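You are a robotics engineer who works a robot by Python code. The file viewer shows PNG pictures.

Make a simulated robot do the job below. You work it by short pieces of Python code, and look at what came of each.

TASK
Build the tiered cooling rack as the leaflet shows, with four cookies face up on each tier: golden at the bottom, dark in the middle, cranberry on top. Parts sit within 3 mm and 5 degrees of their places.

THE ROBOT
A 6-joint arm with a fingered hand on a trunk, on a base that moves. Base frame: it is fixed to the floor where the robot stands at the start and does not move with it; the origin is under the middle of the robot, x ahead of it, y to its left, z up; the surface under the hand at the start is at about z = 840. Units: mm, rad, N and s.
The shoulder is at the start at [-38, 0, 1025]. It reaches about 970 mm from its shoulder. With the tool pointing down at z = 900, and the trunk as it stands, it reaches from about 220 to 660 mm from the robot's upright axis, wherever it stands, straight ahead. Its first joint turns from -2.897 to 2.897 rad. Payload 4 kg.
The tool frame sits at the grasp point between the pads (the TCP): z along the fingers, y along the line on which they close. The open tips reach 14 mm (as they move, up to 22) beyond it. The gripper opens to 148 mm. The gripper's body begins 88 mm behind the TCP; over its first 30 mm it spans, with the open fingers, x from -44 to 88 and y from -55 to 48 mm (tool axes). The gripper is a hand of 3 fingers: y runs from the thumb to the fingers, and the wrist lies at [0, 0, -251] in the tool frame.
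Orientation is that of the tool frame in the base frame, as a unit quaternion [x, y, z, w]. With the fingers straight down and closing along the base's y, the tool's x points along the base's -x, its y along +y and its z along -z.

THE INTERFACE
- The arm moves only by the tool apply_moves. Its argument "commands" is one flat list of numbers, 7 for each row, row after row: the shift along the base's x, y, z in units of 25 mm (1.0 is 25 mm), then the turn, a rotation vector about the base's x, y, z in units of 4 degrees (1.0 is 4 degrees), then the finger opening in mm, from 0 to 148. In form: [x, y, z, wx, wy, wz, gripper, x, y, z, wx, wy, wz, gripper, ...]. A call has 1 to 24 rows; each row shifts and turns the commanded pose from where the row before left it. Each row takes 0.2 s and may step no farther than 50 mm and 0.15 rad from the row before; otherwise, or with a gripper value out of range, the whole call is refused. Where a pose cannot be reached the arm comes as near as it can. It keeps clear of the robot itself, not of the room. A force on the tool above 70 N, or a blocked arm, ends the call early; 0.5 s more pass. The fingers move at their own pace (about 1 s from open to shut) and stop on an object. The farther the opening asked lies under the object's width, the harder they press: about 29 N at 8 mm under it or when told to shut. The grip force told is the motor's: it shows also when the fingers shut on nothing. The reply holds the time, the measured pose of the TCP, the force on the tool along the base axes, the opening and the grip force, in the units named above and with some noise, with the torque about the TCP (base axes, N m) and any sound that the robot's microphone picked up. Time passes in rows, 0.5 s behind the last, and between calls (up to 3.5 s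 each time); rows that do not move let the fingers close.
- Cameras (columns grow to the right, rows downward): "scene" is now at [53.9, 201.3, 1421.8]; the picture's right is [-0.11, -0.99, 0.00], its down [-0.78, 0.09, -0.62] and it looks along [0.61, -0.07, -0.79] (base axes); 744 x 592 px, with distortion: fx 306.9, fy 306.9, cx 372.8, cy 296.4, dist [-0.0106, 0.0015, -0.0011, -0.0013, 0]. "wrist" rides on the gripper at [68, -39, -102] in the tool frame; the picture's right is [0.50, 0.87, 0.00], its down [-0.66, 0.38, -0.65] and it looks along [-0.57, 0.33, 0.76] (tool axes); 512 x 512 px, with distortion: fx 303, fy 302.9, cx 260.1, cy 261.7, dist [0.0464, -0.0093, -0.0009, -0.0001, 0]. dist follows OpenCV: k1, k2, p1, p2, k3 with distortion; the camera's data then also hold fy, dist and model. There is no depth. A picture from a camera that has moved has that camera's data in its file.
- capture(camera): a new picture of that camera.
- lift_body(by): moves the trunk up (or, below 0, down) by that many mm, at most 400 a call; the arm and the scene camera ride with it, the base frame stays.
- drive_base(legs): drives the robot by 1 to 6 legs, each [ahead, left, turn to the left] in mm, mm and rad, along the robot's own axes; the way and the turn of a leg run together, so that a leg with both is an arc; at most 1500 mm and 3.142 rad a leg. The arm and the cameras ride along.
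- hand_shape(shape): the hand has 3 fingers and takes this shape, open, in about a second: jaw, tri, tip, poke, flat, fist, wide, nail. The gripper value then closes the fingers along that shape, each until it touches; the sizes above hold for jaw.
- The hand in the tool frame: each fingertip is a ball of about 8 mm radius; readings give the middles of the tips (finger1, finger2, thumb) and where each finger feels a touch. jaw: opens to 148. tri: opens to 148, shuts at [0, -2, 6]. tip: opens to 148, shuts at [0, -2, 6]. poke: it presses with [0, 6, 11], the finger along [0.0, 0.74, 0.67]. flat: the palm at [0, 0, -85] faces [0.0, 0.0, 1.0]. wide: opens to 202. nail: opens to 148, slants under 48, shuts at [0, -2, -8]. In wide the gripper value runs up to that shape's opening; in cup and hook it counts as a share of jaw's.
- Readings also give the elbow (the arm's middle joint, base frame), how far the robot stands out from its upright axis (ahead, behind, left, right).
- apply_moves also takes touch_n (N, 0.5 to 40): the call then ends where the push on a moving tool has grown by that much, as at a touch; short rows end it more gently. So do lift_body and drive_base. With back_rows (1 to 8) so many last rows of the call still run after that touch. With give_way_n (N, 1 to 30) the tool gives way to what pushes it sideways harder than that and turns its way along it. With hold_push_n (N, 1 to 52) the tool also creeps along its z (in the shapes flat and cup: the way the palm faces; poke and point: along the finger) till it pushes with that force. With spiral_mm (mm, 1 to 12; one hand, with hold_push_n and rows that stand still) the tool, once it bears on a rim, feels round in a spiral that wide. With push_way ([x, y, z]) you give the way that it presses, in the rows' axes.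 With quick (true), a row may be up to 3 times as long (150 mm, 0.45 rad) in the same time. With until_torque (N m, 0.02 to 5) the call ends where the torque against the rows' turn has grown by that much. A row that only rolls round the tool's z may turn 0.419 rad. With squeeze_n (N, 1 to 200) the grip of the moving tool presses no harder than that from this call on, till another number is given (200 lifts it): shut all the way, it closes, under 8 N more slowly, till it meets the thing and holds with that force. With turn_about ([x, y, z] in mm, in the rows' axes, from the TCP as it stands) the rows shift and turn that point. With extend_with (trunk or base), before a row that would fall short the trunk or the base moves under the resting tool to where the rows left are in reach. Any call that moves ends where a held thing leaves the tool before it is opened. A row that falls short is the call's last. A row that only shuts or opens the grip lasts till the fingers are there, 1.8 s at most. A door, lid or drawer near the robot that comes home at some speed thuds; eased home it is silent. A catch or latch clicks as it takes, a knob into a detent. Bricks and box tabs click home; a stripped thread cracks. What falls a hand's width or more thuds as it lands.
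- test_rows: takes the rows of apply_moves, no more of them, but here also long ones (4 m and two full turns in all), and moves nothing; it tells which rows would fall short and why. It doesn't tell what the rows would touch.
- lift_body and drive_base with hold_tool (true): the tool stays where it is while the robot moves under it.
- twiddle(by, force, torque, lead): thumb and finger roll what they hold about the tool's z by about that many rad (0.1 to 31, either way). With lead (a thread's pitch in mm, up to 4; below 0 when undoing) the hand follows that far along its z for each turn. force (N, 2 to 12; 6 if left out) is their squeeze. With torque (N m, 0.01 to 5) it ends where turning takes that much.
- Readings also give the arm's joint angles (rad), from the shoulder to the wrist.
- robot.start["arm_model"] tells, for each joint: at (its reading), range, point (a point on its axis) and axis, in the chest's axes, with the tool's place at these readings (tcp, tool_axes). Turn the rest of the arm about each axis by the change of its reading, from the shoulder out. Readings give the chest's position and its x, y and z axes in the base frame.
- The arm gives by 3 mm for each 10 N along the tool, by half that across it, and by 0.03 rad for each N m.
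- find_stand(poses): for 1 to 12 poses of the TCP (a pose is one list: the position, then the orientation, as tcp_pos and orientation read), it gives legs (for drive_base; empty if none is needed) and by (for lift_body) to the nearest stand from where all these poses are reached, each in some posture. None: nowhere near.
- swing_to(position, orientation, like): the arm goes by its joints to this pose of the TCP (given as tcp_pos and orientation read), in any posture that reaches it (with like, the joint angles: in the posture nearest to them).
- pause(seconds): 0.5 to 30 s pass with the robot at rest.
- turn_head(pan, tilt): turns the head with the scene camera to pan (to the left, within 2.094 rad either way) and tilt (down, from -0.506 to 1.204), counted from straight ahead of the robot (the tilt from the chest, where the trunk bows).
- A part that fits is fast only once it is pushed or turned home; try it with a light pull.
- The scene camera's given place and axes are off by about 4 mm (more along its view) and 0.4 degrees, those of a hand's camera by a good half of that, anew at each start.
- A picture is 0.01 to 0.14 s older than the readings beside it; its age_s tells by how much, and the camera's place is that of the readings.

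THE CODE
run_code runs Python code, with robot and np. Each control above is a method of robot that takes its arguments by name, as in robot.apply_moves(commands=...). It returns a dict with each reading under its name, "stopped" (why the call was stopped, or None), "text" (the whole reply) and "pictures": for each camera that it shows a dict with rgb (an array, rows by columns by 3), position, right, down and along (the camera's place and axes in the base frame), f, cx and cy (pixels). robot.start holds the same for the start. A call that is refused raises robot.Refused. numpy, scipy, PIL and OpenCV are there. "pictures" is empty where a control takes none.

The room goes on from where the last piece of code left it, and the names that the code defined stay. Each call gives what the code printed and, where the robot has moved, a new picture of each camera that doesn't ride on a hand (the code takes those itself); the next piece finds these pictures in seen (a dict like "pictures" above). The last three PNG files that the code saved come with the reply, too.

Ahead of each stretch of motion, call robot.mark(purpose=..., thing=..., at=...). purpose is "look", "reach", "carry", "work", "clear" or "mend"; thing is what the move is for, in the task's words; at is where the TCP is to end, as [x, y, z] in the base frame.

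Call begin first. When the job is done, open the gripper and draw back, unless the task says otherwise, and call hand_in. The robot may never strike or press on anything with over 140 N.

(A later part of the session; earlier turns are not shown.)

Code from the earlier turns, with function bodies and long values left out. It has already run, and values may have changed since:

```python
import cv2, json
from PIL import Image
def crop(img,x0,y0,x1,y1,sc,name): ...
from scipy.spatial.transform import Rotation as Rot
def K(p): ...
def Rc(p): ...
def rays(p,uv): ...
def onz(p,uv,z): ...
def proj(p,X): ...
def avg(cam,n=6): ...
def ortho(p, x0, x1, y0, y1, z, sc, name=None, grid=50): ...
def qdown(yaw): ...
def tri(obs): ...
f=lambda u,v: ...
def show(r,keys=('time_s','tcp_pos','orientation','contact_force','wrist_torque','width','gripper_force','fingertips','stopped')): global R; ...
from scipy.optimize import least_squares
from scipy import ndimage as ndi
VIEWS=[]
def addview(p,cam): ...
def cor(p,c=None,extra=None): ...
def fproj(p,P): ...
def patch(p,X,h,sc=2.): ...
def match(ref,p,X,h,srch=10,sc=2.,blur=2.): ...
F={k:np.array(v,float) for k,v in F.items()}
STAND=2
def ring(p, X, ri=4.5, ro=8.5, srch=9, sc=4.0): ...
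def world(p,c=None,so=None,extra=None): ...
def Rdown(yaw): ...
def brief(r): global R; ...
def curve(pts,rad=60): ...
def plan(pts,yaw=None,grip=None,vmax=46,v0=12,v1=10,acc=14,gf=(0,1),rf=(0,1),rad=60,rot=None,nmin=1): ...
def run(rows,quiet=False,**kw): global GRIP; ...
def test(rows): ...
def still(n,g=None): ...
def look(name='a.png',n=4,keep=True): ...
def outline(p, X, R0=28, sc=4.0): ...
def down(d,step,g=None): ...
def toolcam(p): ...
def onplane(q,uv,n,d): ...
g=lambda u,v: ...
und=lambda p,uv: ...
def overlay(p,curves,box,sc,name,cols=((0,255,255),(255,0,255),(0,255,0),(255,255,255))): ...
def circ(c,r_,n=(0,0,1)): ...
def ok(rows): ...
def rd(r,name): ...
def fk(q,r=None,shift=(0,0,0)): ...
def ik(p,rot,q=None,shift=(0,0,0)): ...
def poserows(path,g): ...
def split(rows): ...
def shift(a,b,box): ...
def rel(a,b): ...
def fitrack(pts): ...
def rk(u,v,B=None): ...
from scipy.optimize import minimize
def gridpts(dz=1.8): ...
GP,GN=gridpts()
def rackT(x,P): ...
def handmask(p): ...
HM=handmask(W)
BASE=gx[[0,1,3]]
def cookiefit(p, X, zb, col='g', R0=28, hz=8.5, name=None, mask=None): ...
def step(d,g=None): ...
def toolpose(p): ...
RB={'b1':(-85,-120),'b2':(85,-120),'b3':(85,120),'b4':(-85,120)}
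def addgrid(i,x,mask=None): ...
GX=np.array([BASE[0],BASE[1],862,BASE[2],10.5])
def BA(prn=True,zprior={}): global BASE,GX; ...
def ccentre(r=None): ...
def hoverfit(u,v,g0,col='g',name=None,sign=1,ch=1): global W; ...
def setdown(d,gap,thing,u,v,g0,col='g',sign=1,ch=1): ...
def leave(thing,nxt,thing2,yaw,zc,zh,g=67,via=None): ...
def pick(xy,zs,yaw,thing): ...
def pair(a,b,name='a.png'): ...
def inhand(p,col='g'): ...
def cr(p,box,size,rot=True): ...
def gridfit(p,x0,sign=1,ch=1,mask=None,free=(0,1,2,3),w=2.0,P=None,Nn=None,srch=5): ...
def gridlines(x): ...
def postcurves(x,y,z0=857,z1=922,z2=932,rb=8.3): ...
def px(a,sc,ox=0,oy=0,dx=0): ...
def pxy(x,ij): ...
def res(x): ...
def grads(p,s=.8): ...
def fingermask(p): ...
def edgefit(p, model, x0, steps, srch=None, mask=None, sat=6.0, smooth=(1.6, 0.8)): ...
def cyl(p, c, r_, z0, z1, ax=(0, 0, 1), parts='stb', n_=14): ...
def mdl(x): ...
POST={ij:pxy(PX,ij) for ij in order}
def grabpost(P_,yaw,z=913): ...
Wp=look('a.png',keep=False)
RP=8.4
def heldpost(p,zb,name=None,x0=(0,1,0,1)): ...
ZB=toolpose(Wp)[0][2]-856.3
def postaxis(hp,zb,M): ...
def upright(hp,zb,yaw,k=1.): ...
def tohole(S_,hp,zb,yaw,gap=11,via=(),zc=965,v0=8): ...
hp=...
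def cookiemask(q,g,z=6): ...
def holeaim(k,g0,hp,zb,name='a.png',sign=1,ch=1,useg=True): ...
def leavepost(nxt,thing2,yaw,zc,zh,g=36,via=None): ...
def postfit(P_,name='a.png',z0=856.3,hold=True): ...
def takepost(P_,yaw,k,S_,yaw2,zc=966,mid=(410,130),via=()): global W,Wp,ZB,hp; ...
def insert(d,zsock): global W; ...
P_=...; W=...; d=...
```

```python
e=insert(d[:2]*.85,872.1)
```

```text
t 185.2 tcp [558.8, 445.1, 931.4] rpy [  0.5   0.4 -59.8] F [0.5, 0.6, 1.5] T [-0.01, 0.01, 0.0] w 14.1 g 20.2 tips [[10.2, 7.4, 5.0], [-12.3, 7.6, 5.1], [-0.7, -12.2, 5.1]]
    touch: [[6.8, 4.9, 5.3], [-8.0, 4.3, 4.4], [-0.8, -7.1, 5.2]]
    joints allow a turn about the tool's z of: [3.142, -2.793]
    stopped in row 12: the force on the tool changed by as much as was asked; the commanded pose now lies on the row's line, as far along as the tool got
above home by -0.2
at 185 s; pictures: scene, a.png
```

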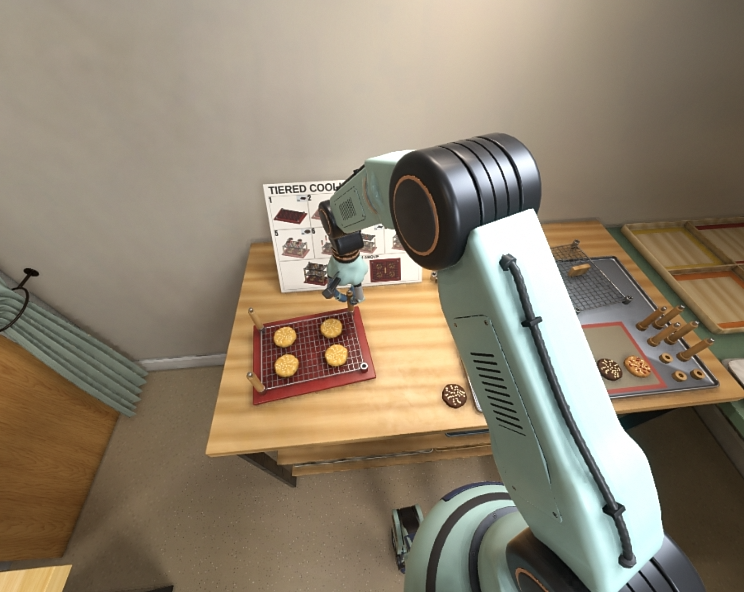

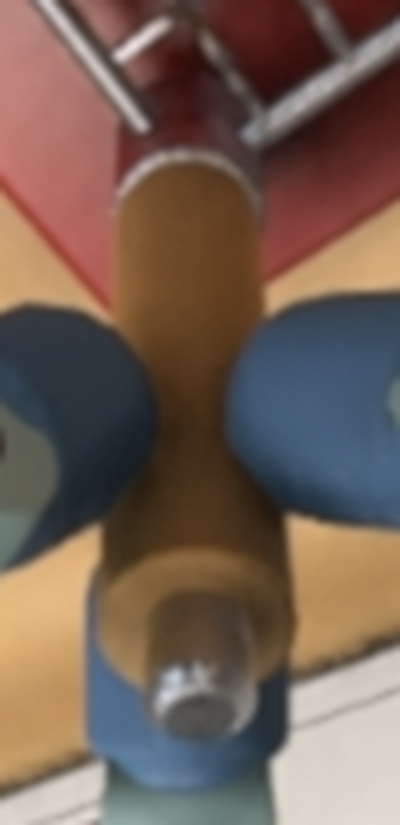

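```python
if leavepost(POST[(2,0)],'post',-75,978,960):
    W=look(None); P_=postfit(POST[(2,0)],'a.png')
    if np.linalg.norm(P_-POST[(2,0)])<3 and takepost(P_,-75,'b1',F['b1'],-90,mid=(400,100)):
        d,gx=holeaim('b1',GX[:4],hp,ZB); print(d)
```

```text
t 186.3 tcp [558.9, 445.0, 931.1] rpy [  0.5   0.4 -59.8] F [-0.1, -0.8, 0.3] T [-0.04, 0.01, 0.01] w 35.6 g 0.0 tips [[22.8, 12.9, 5.7], [-23.1, 12.4, 6.3], [0.0, -25.8, 6.7]]
    mean force: [-0.06, 0.48, 1.01]
    joints allow a turn about the tool's z of: [3.142, -2.793]
20 rows
t 190.9 tcp [372.7, -326.1, 959.6] rpy [ -0.3  -0.4 -75.1] F [-0.1, 0.5, -0.1] T [0.01, 0.02, -0.01] w 35.4 g 0.1 tips [[22.8, 12.9, 5.7], [-23.1, 12.4, 6.3], [0.0, -25.8, 6.7]]
    joints allow a turn about the tool's z of: [4.189, -1.571]
post [ 373.8  -328.44] 1.31 tool [ 372.8  -326.32  961.47]
t 193.6 tcp [372.9, -327.6, 913.5] rpy [  0.1   0.1 -75.2] F [0.1, -0.2, 0.7] T [-0.02, 0.01, -0.01] w 13.1 g 20.1 tips [[11.7, 7.4, 5.2], [-12.4, 7.2, 5.0], [0.1, -11.5, 4.7]]
    mean force: [0.1, 0.06, 0.2]
    touch: [[8.0, 4.3, 4.7], [-6.9, 3.9, 4.7], [0.4, -6.8, 5.2]]
    joints allow a turn about the tool's z of: [4.189, -1.571]
ZB 56.95136292603286 [0.32 0.65 0.99 2.09] 0.96
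t 197.7 tcp [398.9, 102.4, 965.7] rpy [  0.3   0.1 -82.3] F [-1.6, 0.6, -0.9] T [0.0, -0.03, 0.01] w 13.1 g 20.1 tips [[11.7, 7.4, 5.2], [-12.2, 6.3, 5.2], [0.1, -11.5, 4.7]]
    touch: [[8.4, 5.2, 5.5], [-8.2, 4.0, 4.8], [0.6, -7.3, 5.2]]
    joints allow a turn about the tool's z of: [3.491, -2.443]
[-0.07  0.87  0.1   2.65] 1.51
13 rows
t 200.5 tcp [388.7, 425.6, 950.0] rpy [  1.   -0.  -89.8] F [-0.5, 0.6, 0.0] T [0.01, 0.02, 0.02] w 13.1 g 20.0 tips [[11.7, 7.4, 5.2], [-12.2, 6.3, 5.2], [0.1, -11.5, 4.7]]
    touch: [[8.3, 4.5, 5.1], [-7.8, 4.3, 5.2], [0.3, -7.0, 4.8]]
    joints allow a turn about the tool's z of: [2.443, -3.491]
[-0.03  1.12  0.56  2.34] 1.67
grid [461.97 556.22 862.42   6.32] 0.91 104 socket by grid [390.69 427.6  871.89] by ring [390.45 427.59] 2.05 94 pin [390.06 426.56 882.76] tilt [0.06 0.36] tool [388.03 426.53 949.68]
[  0.47   1.03 -10.87]
at 201 s; pictures: scene, c.png, b.png, a.png
```

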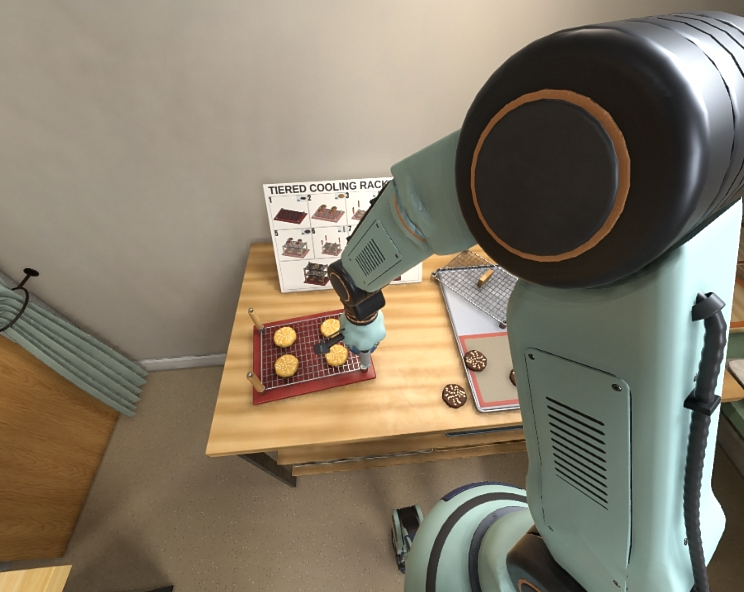

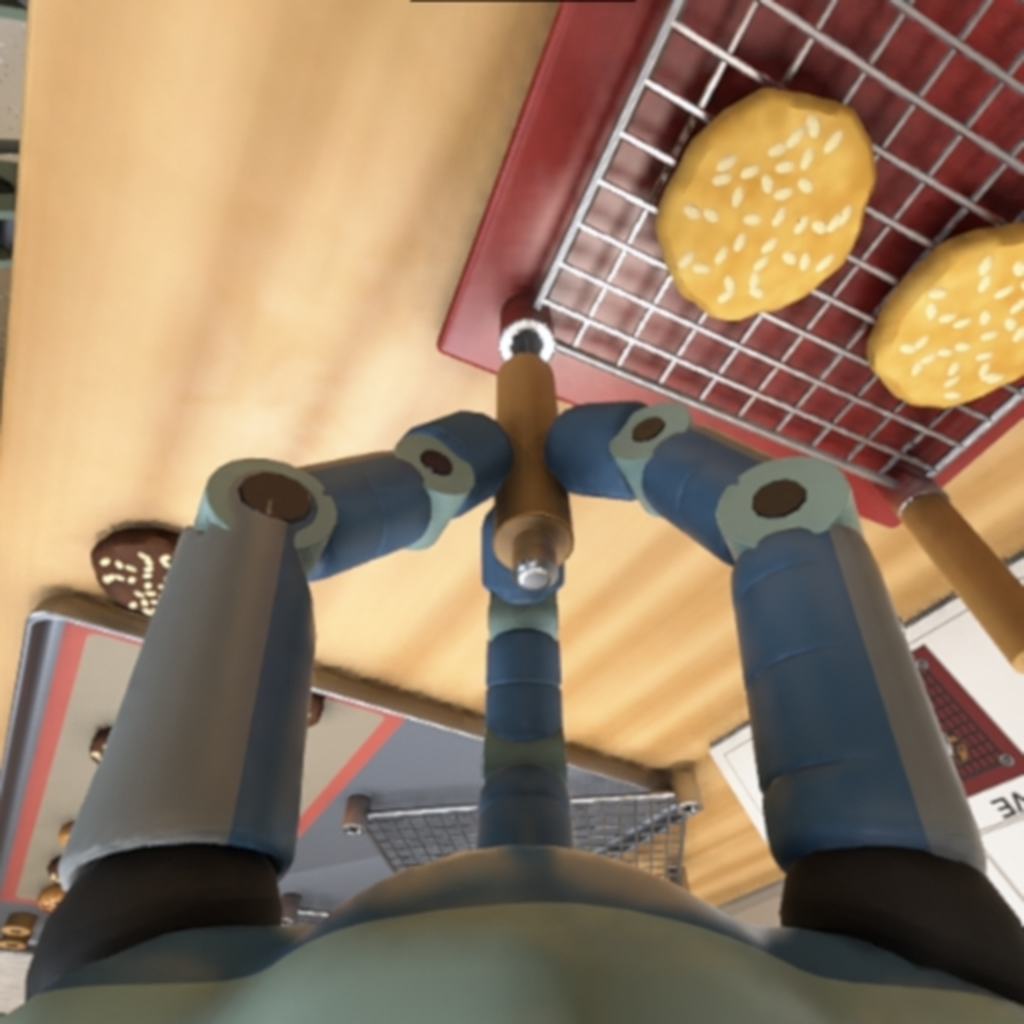

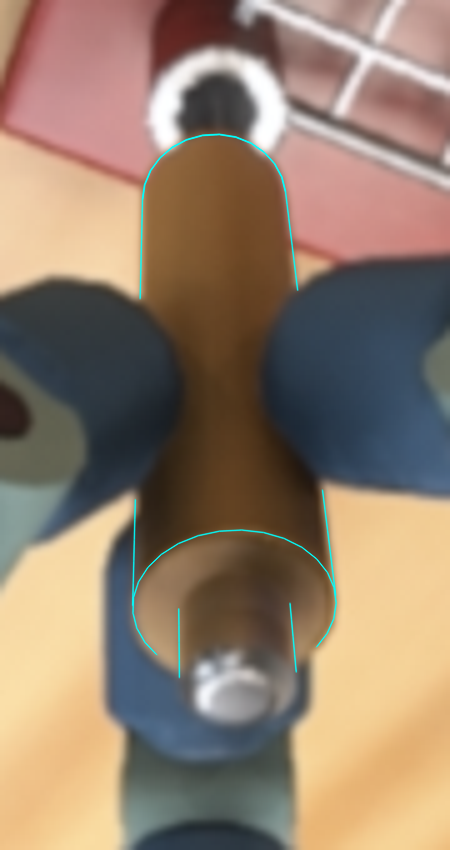

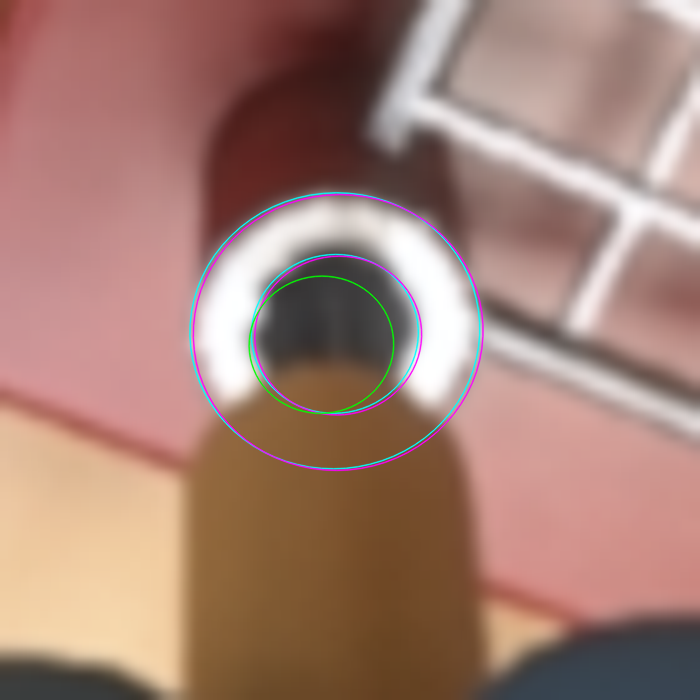

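```python
e=insert(d[:2]*.85,872.1)
# rack 1 from sockets: r1 near, r2 right, r4 left, r5 far
def socketobs(g,views,ks=RB,zs=9.5,srch=7):
    out=[]
    for i in views:
        for k in ks:
            X=rackT(g,[(*RB[k],zs)])[0]; q=world(VIEWS[i]); uv=fproj(q,X)[0]; Hh,Ww=q['rgb'].shape[:2]
            if not(8<uv[0]<Ww-8 and 8<uv[1]<Hh-8): continue
            u,s_,Y=ring(q,X,4.7,8.7,srch)
            if s_>.72: out.append((i,k,u,s_))
    return out
def rackfit(g,obs,zs=9.5):
    s=least_squares(lambda x:np.concatenate([(fproj(world(VIEWS[i]),rackT(x,[(*RB[k],zs)]))[0]-u)*np.linalg.norm(VIEWS[i]['position']-x[:3])/300/(1+np.linalg.norm(VIEWS[i]['position']-x[:3])/600) for i,k,u,_ in obs]),g,loss='soft_l1')
    return s.x,np.sqrt(np.mean(s.fun**2))
a=np.degrees(np.arctan2(*(F['r2']-F['r1'])[1::-1])); print(a,np.linalg.norm(F['r2']-F['r1']))
g1=np.r_[(F['r1']+F['r2'])[:2]/2+120*np.array([-np.sin(np.radians(a)),np.cos(np.radians(a))]),856,a,0,0]
ob=socketobs(g1,[0,1,2,3,4,5,6,7,8,10,13,14,18,19]); print([(i,k,round(float(s_),2)) for i,k,u,s_ in ob])
G1,e=rackfit(g1,ob); print(G1,e)
def box(g,hx=28,hy=7,z0=0,z1=34):
    r_=np.array([(-hx,-hy),(hx,-hy),(hx,hy),(-hx,hy),(-hx,-hy)],float)
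    return [rackT(g,np.c_[r_,np.full(5,z)]) for z in (z0,z1)]
def rackcurves(g): return box(g)+[rackT(g,circ((*RB[k],9.5),9)) for k in RB]
a_=overlay(world(VIEWS[13]),rackcurves(G1),(100,260,400,430),3,None); b_=overlay(world(VIEWS[6]),rackcurves(G1),(120,140,290,290),3.4,None)
Image.fromarray(np.hstack([a_[:510],b_[:510]])).save('b.png')
```

```text
t 203.6 tcp [388.7, 426.6, 928.3] rpy [  1.1   0.1 -89.8] F [-0.1, 0.2, 1.2] T [0.02, -0.03, 0.0] w 13.4 g 20.6 tips [[11.7, 7.4, 5.2], [-12.2, 6.3, 5.2], [0.1, -11.5, 4.7]]
    touch: [[7.1, 5.1, 5.2], [-7.9, 4.2, 4.5], [-0.6, -7.5, 4.8]]
    joints allow a turn about the tool's z of: [2.443, -3.491]
    stopped in row 13: the force on the tool changed by as much as was asked; the commanded pose now lies on the row's line, as far along as the tool got
above home by -0.6
-52.710006115272876 169.60620296386543
[(0, 'b1', 0.96), (0, 'b2', 0.88), (0, 'b4', 0.95), (1, 'b1', 0.96), (1, 'b2', 0.86), (1, 'b3', 0.85), (1, 'b4', 0.94), (2, 'b1', 0.97), (2, 'b2', 0.88), (2, 'b3', 0.8), (2, 'b4', 0.95), (3, 'b1', 0.95), (3, 'b2', 0.83), (3, 'b4', 0.89), (4, 'b1', 0.98), (4, 'b2', 0.96), (4, 'b3', 0.96), (4, 'b4', 0.84), (5, 'b1', 0.98), (5, 'b2', 0.97), (5, 'b3', 0.95), (5, 'b4', 0.94), (6, 'b1', 0.99), (6, 'b2', 0.98), (6, 'b3', 0.9), (6, 'b4', 0.97), (7, 'b1', 0.99), (7, 'b3', 0.86), (7, 'b4', 0.95), (8, 'b1', 0.97), (8, 'b4', 0.82), (10, 'b1', 0.93), (13, 'b3', 0.77), (13, 'b4', 0.89), (14, 'b4', 0.92), (18, 'b2', 0.89), (19, 'b1', 0.93), (19, 'b2', 0.88), (19, 'b3', 0.82), (19, 'b4', 0.91)]
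[620.32  49.01 857.25 -52.57   0.48  -0.4 ] 0.4276344724833812
at 204 s; pictures: scene, a.png, b.png
```

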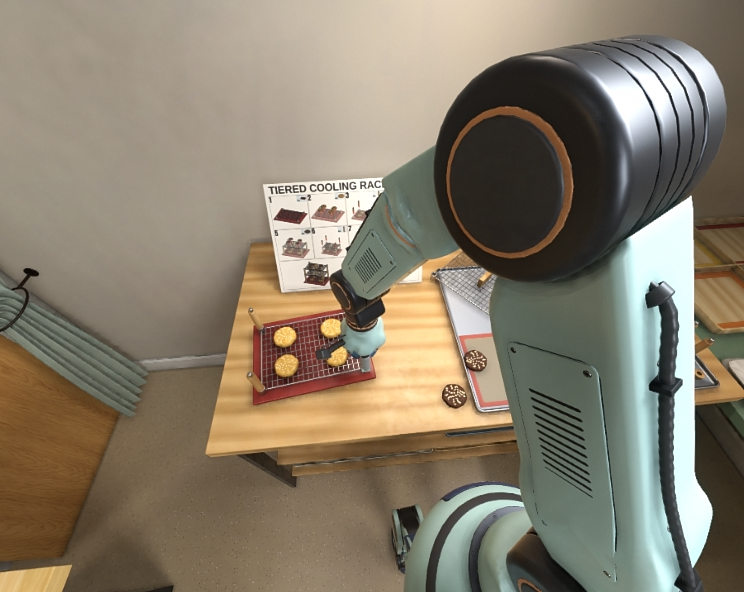

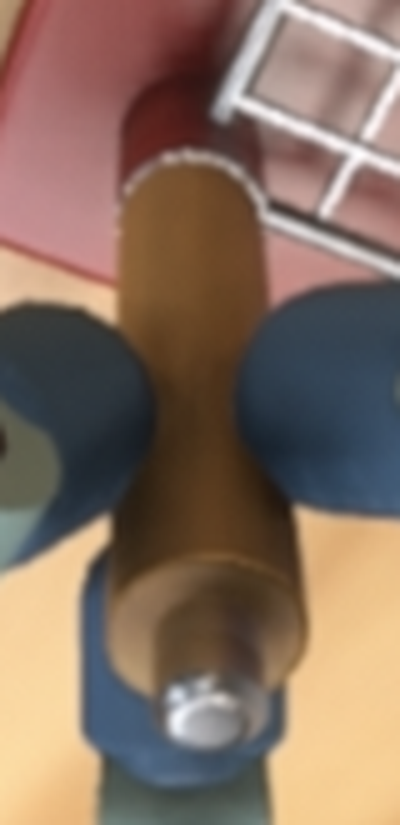

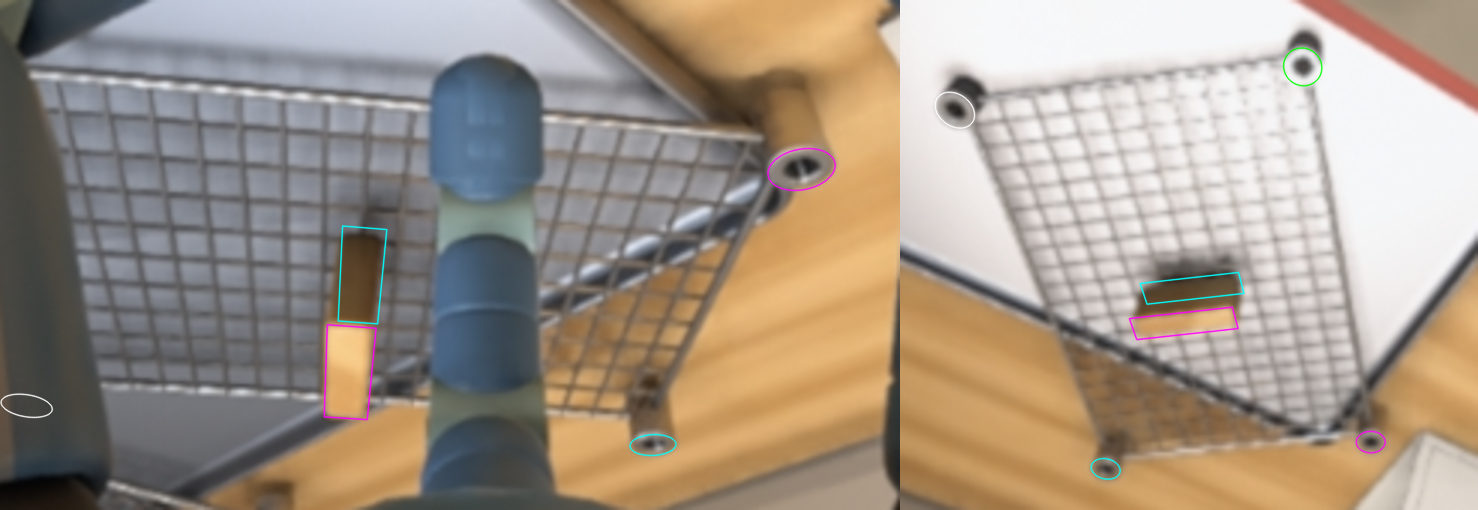

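```python
def handletcp(g): t=np.radians(g[3]+90); return g[:2]+5.2*np.array([np.cos(t),np.sin(t)])
H_=handletcp(G1)
if leavepost(H_,'rack',G1[3],978,922,g=48,via=[(430,330,985),(H_[0],H_[1],960)]):
    W=look('a.png'); q=world(W)
    def boxmask(q,g):
        mm=np.zeros((512,512),np.uint8); cv2.fillConvexPoly(mm,cv2.convexHull(fproj(q,np.vstack(box(g,31,10,-1,36))).astype(np.int32)),1); return mm>0
    g,sc_,nn=gridfit(q,G1,sign=-1,mask=HM|boxmask(q,G1),free=(0,1,2,3,4,5),srch=3); print(g,sc_,nn,toolpose(W)[0])
    overlay(q,gridlines(g)+rackcurves(g),(0,0,512,512),2,'b.png',cols=((0,255,255),))
S=avg('scene',6); S['cam']='scene'; S['stand']=STAND; VIEWS.append(S)
overlay(world(S),sum([cyl(world(S),F[k][:2],RP,872,942) for k in RB],[]),(235,280,390,410),7,'c.png',cols=((0,255,255),));
```

```text
t 204.9 tcp [388.8, 426.6, 927.9] rpy [  1.1   0.1 -89.8] F [-0.2, 0.1, -0.2] T [0.0, 0.04, -0.02] w 36.9 g 0.1 tips [[22.3, 13.0, 6.4], [-22.9, 13.4, 5.6], [-0.7, -26.3, 5.6]]
    mean force: [0.01, -0.03, 0.96]
    joints allow a turn about the tool's z of: [2.443, -3.491]
14 rows
t 208.2 tcp [624.3, 51.8, 921.3] rpy [  0.2   0.2 -52.7] F [0.0, 0.7, -0.5] T [0.01, 0.0, 0.01] w 44.2 g 0.0 tips [[27.2, 16.4, 6.4], [-26.9, 16.3, 6.1], [-0.4, -31.1, 6.0]]
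    joints allow a turn about the tool's z of: [3.84, -1.92]
[618.76  50.78 855.68 -52.6    0.14  -1.32] 0.38385745882987976 510 [623.78  53.1  920.82]
at 208 s; pictures: scene, a.png, b.png, c.png
```

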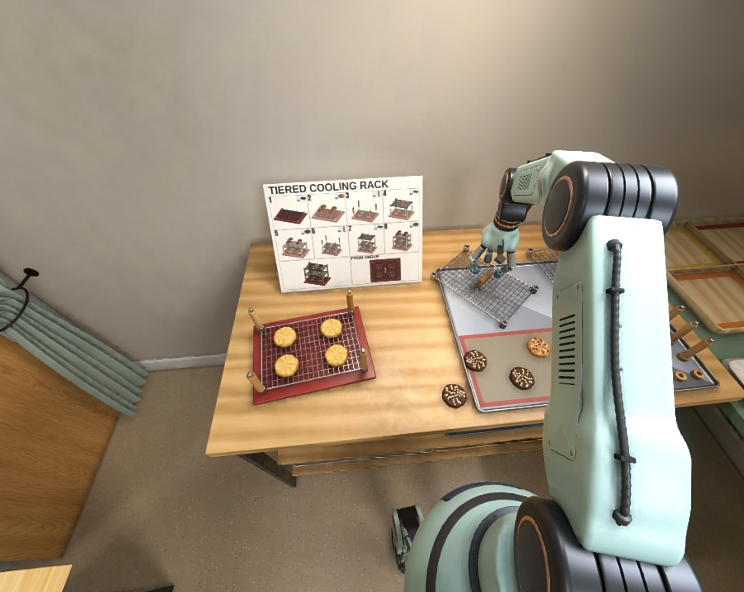

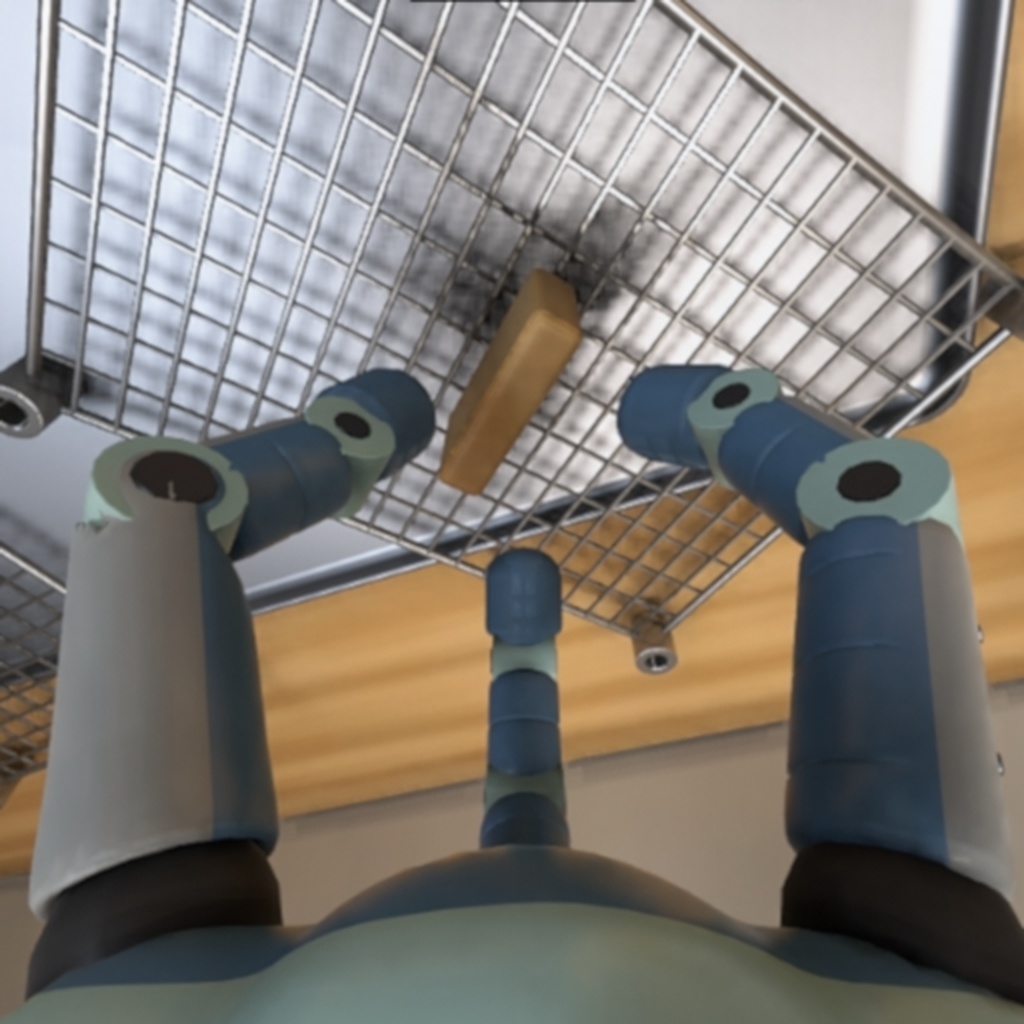

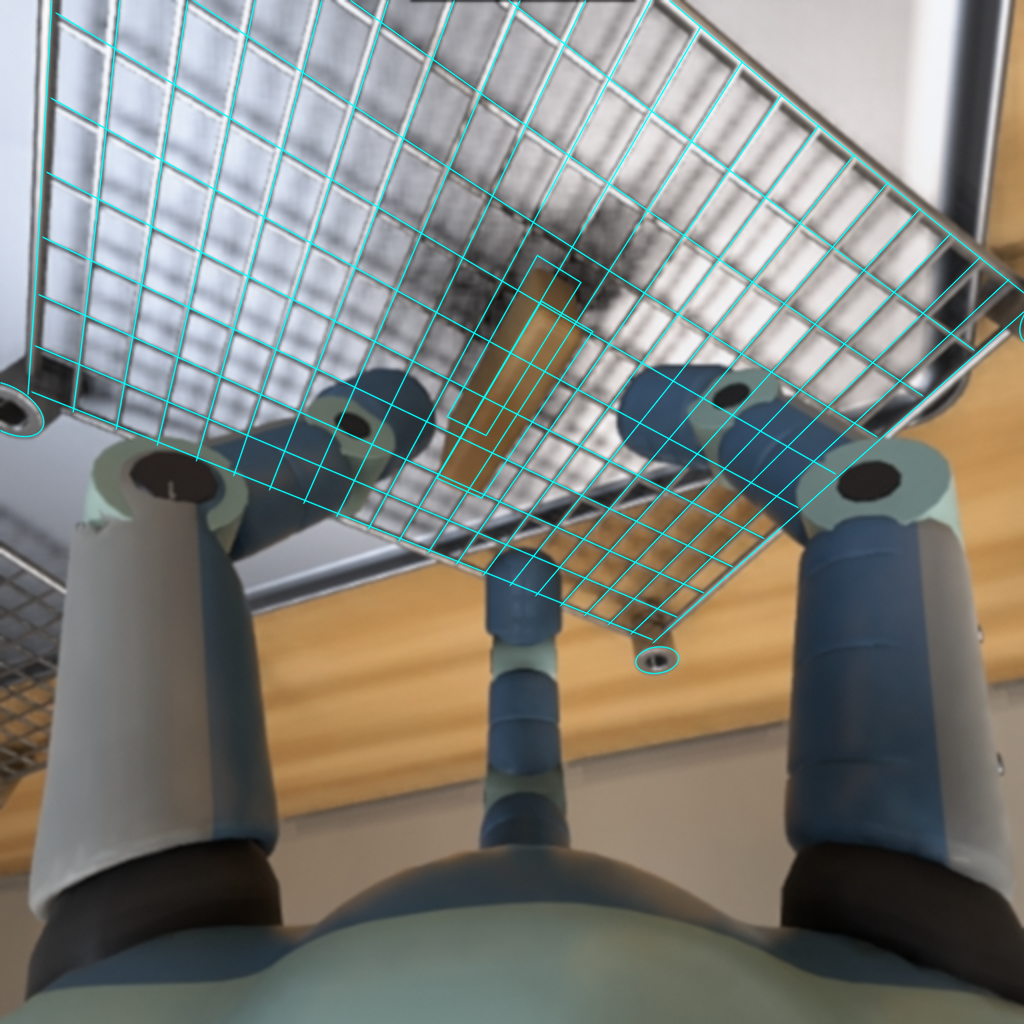

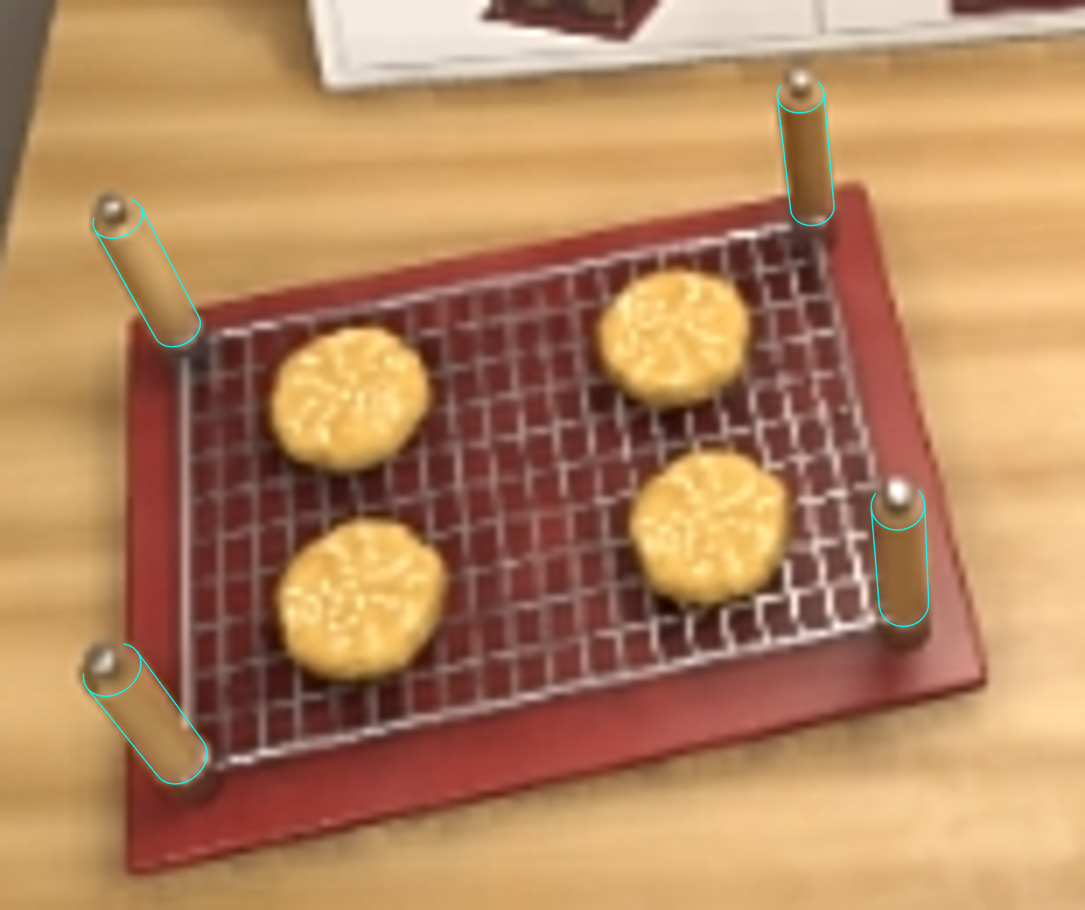

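```python
def wirefit(p,x0,mask=None,free=(0,1,2,3,4,5),srch=3,rw=.95,frame=True):
    P,Nn=GP,GN; Rw=np.full(len(P),rw)
    x0=np.array(x0,float); x0=np.r_[x0,np.zeros(6-len(x0))]; H_,W_=p['rgb'].shape[:2]
    uv=fproj(p,rackT(x0,P)); k=(uv[:,0]>8)&(uv[:,0]<W_-8)&(uv[:,1]>8)&(uv[:,1]<H_-8)
    if mask is not None: k[k]=~mask[uv[k,1].astype(int),uv[k,0].astype(int)]
    Pk,Nk=P[k],Nn[k]; offs=np.array([-2.6,-2.0,-1.5,-1,-.5,0,.5,1,1.5,2.0,2.6]); PP=np.concatenate([Pk+o*Nk for o in offs])
    L=cv2.GaussianBlur(cv2.cvtColor(p['rgb'],cv2.COLOR_RGB2LAB).astype(np.float32)*np.float32([.6,1,1]),(0,0),.6)
    wt=np.array([-.3,.5,1,1,.7,.7,1,1,.5,-.3])
    def cost(y):
        x=x0.copy(); x[list(free)]+=y; q=fproj(p,rackT(x,PP)).astype(np.float32)
        s=np.stack([ndi.map_coordinates(L[...,c],[q[:,1],q[:,0]],order=1,mode='nearest') for c in range(3)],1).reshape(len(offs),-1,3)
        g=np.log1p(np.linalg.norm(np.diff(s,axis=0),axis=2)/4); l=(g[:5]*wt[:5,None]).sum(0); r_=(g[5:]*wt[5:,None]).sum(0)
        return -np.mean(l+r_-.7*np.abs(l-r_))
    nf=len(free); c=[(cost(np.r_[a,b,z,np.zeros(nf-3)]),a,b,z) for a in np.arange(-srch,srch+.1,1) for b in np.arange(-srch,srch+.1,1) for z in (-1.5,0,1.5)]; c.sort()
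    best=None
    for cc in c[:2]:
        y=np.r_[cc[1:],np.zeros(nf-3)]
        for sc in (1,.4):
            s=minimize(cost,y,method='Nelder-Mead',options=dict(xatol=1e-2,fatol=1e-5,maxfev=700,initial_simplex=y+sc*np.vstack([np.zeros(nf),np.diag([.6,.6,.8,.4,.6,.6][:nf])]))); y=s.x
        if best is None or s.fun<best.fun: best=s
    x=x0.copy(); x[list(free)]+=best.x; return x,round(-best.fun,2),int(k.sum())
g,sc_,nn=wirefit(q,G1,mask=HM|boxmask(q,G1)); print(g,sc_,nn)
def gridlines(x):
    L=[rackT(x,np.c_[np.linspace(-85,85,20),np.full(20,v),np.zeros(20)]) for v in np.arange(-108,109,12)]
    L+=[rackT(x,np.c_[np.full(20,u),np.linspace(-120,120,20),np.full(20,-1.8)]) for u in np.arange(-68,69,17)]
    return L
def vis(q,L): return [c[(fproj(q,c)[:,0]>-900)] for c in L if (fproj(q,c)[:,0]>-900).sum()>1]
overlay(q,vis(q,gridlines(g)+box(g,26,6.5)+rackcurves(g)[2:]),(0,0,512,360),3,'b.png',cols=((0,255,255),));
```

```text
[618.83  50.14 855.94 -52.34   0.6   -1.03] 5.69 510
at 208 s; pictures: b.png
```

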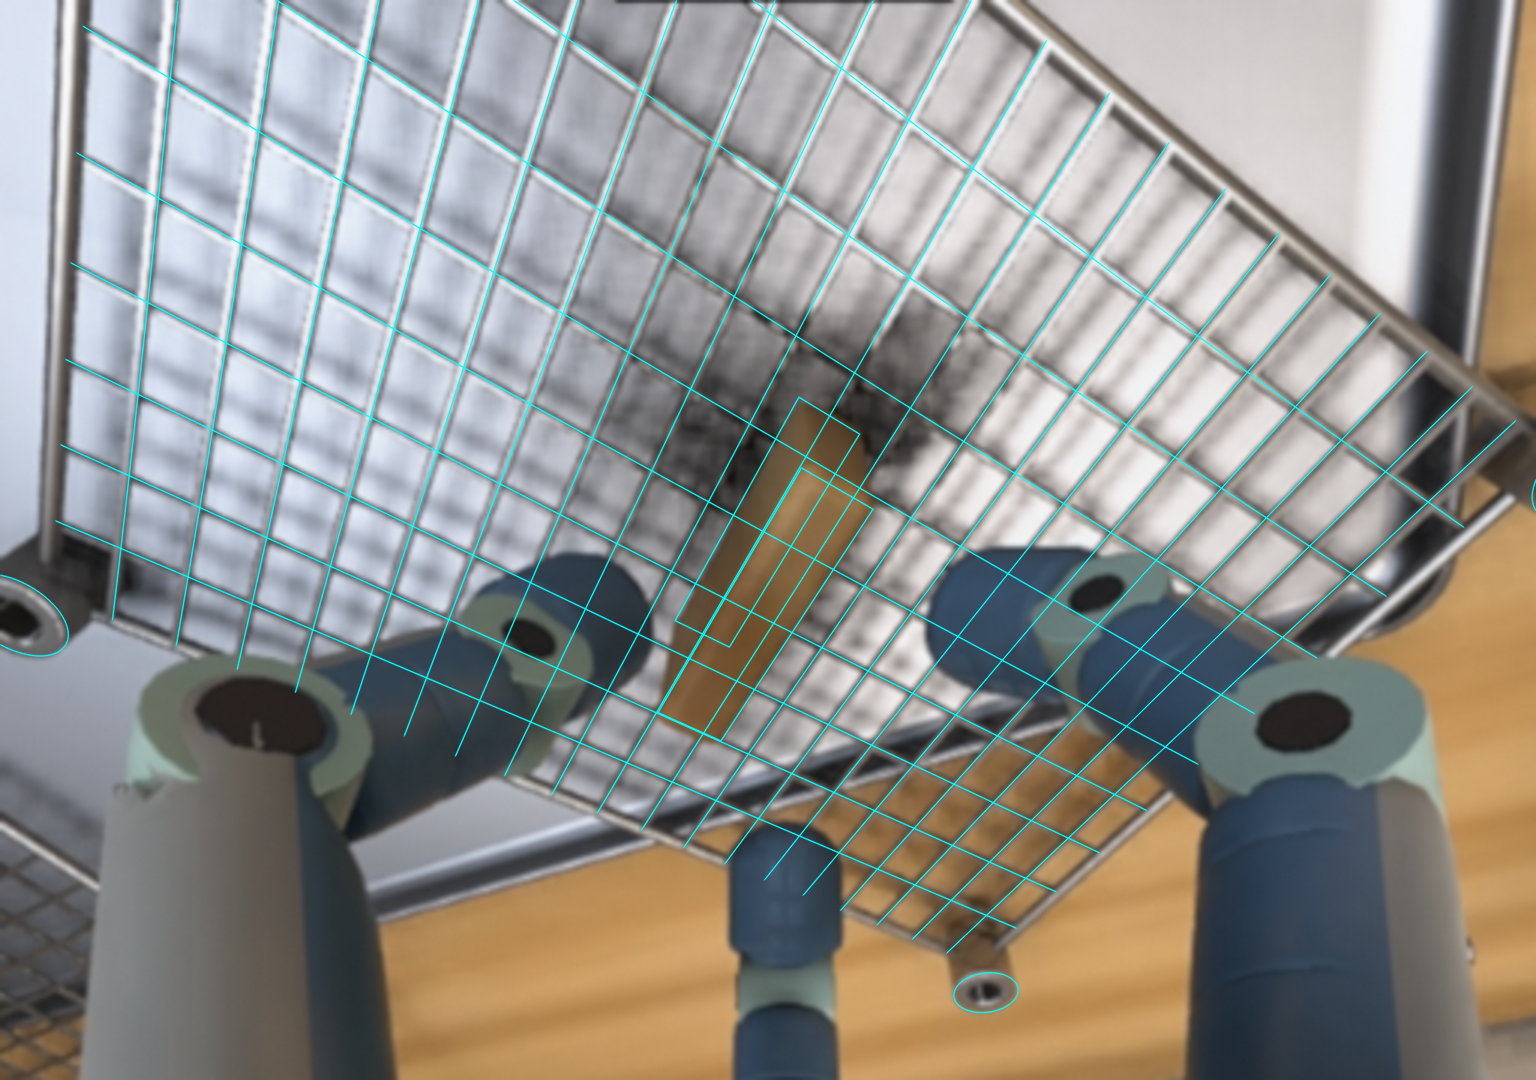

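```python
def intool(p,g):
    tp,M=toolpose(p); Mr=Rot.from_euler('xyz',[g[4],g[5],g[3]],degrees=True).as_matrix(); return M.T@(g[:3]-tp),M.T@Mr
def fromtool(p,h):
    tp,M=toolpose(p); e=Rot.from_matrix(M@h[1]).as_euler('xyz',degrees=True); return np.r_[tp+M@h[0],e[2],e[0],e[1]]
def heldrack(p,h,name=None,srch=3):
    q=world(p); g0=fromtool(p,h); g,sc_,nn=wirefit(q,g0,mask=HM|fingermask(p)|boxmask(q,g0),srch=srch); h2=intool(p,g)
    print('rack',g,sc_,nn,'in tool',h2[0],(Rot.from_matrix(h2[1])*Rot.from_quat([0,1,0,0]).inv()).as_euler('xyz',degrees=True))
    if name: overlay(q,vis(q,gridlines(g)+box(g,26,6.5)+rackcurves(g)[2:]),(0,0,512,400),2.5,name,cols=((0,255,255),))
    return g,h2
def grabrack(g):
    global Wr,gr,hr
    tp=toolpose(W)[0]; t=np.array(R['tcp_pos'])+np.r_[handletcp(g)-tp[:2],g[2]+25-tp[2]]
    robot.mark(purpose='reach',thing='rack',at=list(t))
    run(np.vstack([plan([(t[0],t[1],t[2]+22),t],yaw=g[3],v0=8,v1=5,acc=6,rad=8),still(2,0)]),squeeze_n=25)
    Wr=look(None,3,keep=False); gr,hr=heldrack(Wr,intool(Wr,g))
grabrack(g)
robot.mark(purpose='carry',thing='rack',at=[BASE[0],BASE[1],979])
run(plan([np.array(R['tcp_pos'])+[0,0,50]],v0=4,v1=6,acc=4,vmax=14))
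Wr=look('a.png',3,keep=False); gr,hr=heldrack(Wr,hr,'b.png')
```

```text
t 211.2 tcp [624.1, 54.0, 883.3] rpy [ -0.5  -0.4 -52.2] F [0.4, 0.9, 0.1] T [-0.03, 0.0, 0.01] w 15.3 g 9.1 tips [[6.9, 5.6, 6.7], [-10.6, 6.0, 5.9], [-0.4, -22.0, 6.3]]
    mean force: [0.23, 0.52, 0.33]
    touch: [[7.7, -1.4, 6.5], -, [0.5, -14.3, 6.2]]
    joints allow a turn about the tool's z of: [3.84, -1.92]
rack [617.82  48.36 856.77 -52.33   0.66  -0.88] 6.1 405 in tool [-0.28 -7.41 26.68] [-1.07 -0.55  0.15]
t 212.9 tcp [625.6, 54.1, 932.7] rpy [ -0.2  -0.4 -52.2] F [0.3, 0.1, -2.3] T [0.02, -0.04, 0.01] w 15.7 g 25.6 tips [[3.7, 3.3, 5.3], [-5.7, 4.4, 3.2], [0.3, -19.5, 5.4]]
    touch: [-, -, [-0.1, -15.1, 5.0]]
    joints allow a turn about the tool's z of: [3.84, -1.92]
rack [620.64  48.62 905.9  -52.68   0.77  -0.09] 6.47 404 in tool [-0.46 -7.24 25.63] [-1.12  0.2   0.55]
at 213 s; pictures: scene, a.png, b.png
```

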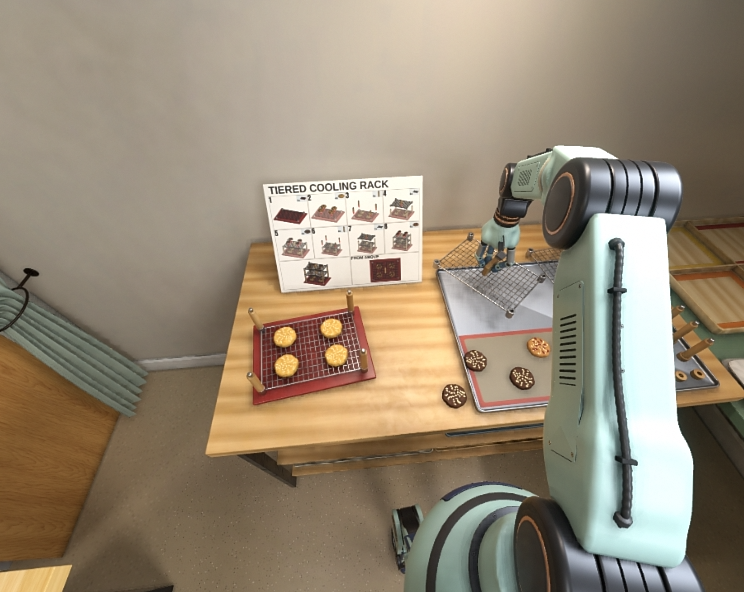

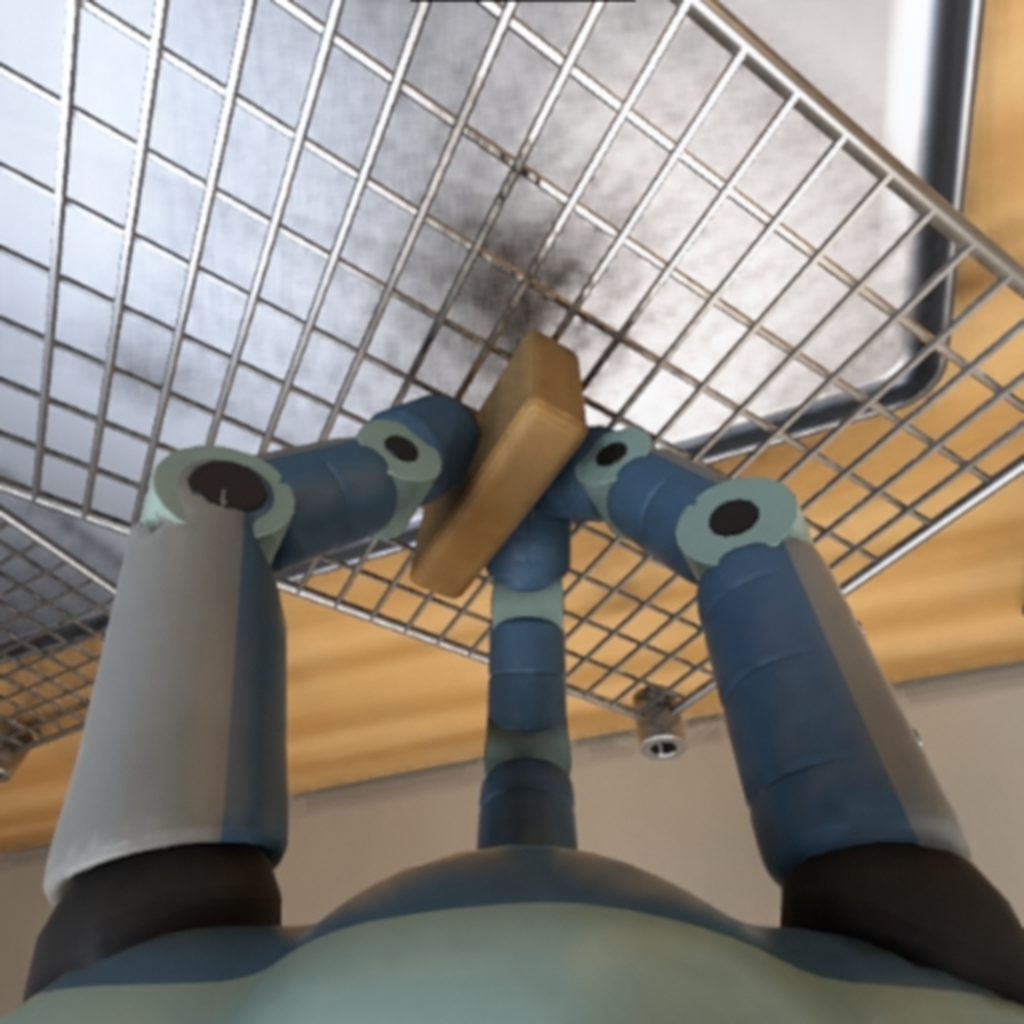

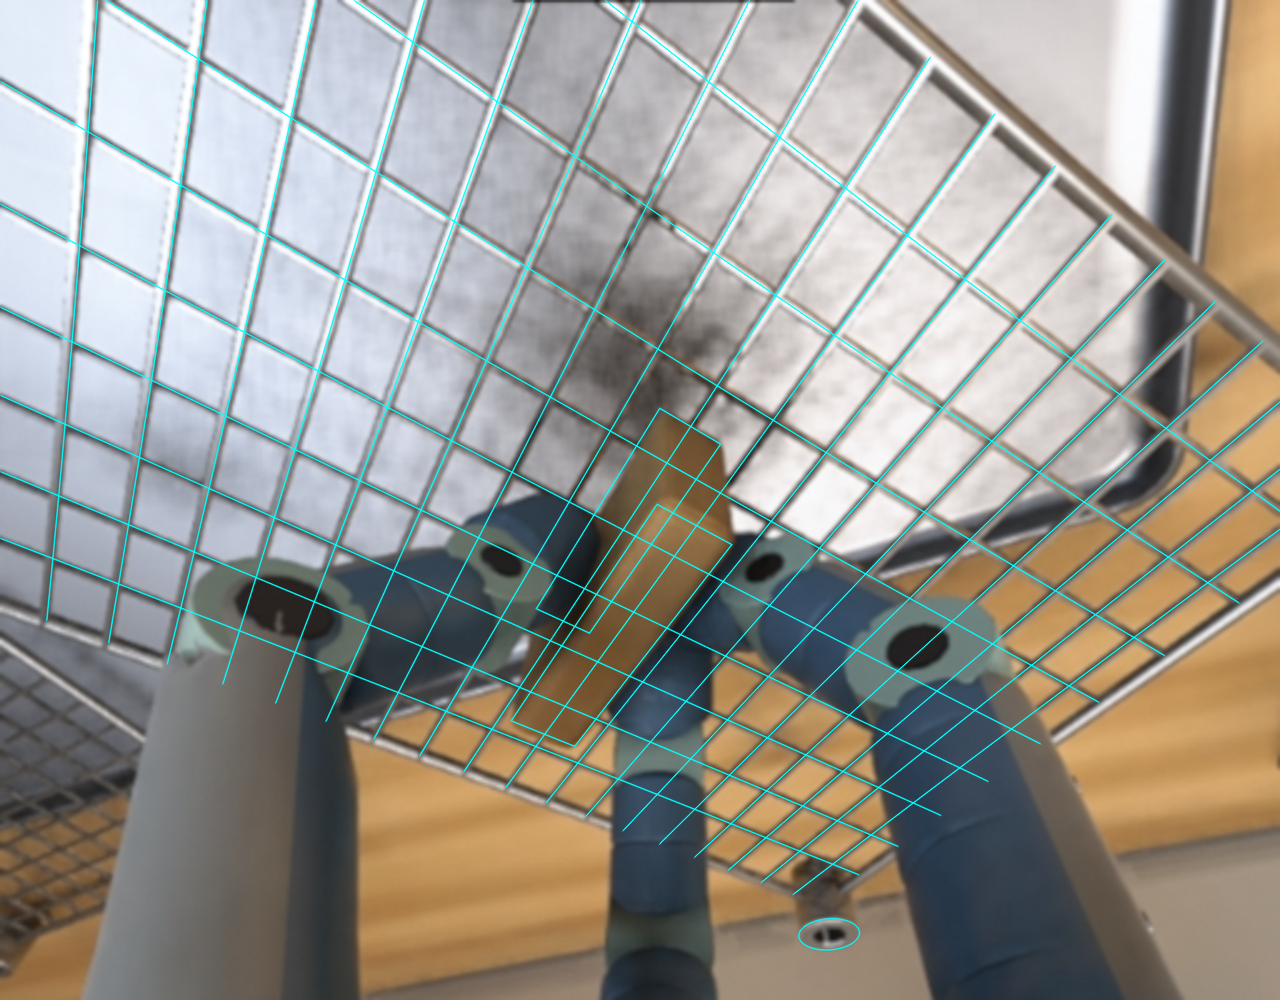

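```python
def racktarget(h,c,yaw):
    M=Rot.from_euler('z',yaw,degrees=True).as_matrix()@h[1].T; return np.array(c)-M@h[0],Rot.from_matrix(M)
Z2=872.1+70+12.4; print('grid height when seated',Z2)
T_,rot=racktarget(hr,[BASE[0],BASE[1],Z2+10+9],BASE[2]); print(T_)
robot.mark(purpose='carry',thing='rack',at=[T_[0],T_[1],T_[2]-19])
rows=plan([(560,90,1000),(480,260,1014),(T_[0],T_[1],1014),T_],rot=rot,v0=8,v1=4,vmax=32,acc=7,rad=60,rf=(.1,.7)); print(len(rows))
if len(rows)<=24 and ok(rows):
    run(rows); W=look('a.png',4,keep=False); gr,hr=heldrack(W,hr,'b.png')
```

```text
grid height when seated 954.5
[460.65 564.34 998.98]
23
t 217.8 tcp [459.8, 563.1, 999.1] rpy [-1.   0.2  6.5] F [-0.1, -0.4, -1.3] T [0.03, 0.04, -0.03] w 15.7 g 24.8 tips [[4.2, 3.9, 4.1], [-5.7, 4.4, 3.2], [0.3, -19.5, 5.4]]
    touch: [-, -, [0.0, -15.2, 4.7]]
    joints allow a turn about the tool's z of: [4.014, -1.92]
rack [460.36 555.94 972.03   5.7   -0.24   0.7 ] 6.34 398 in tool [-0.67 -7.26 25.11] [-0.79  0.57  0.87]
at 218 s; pictures: scene, a.png, b.png
```

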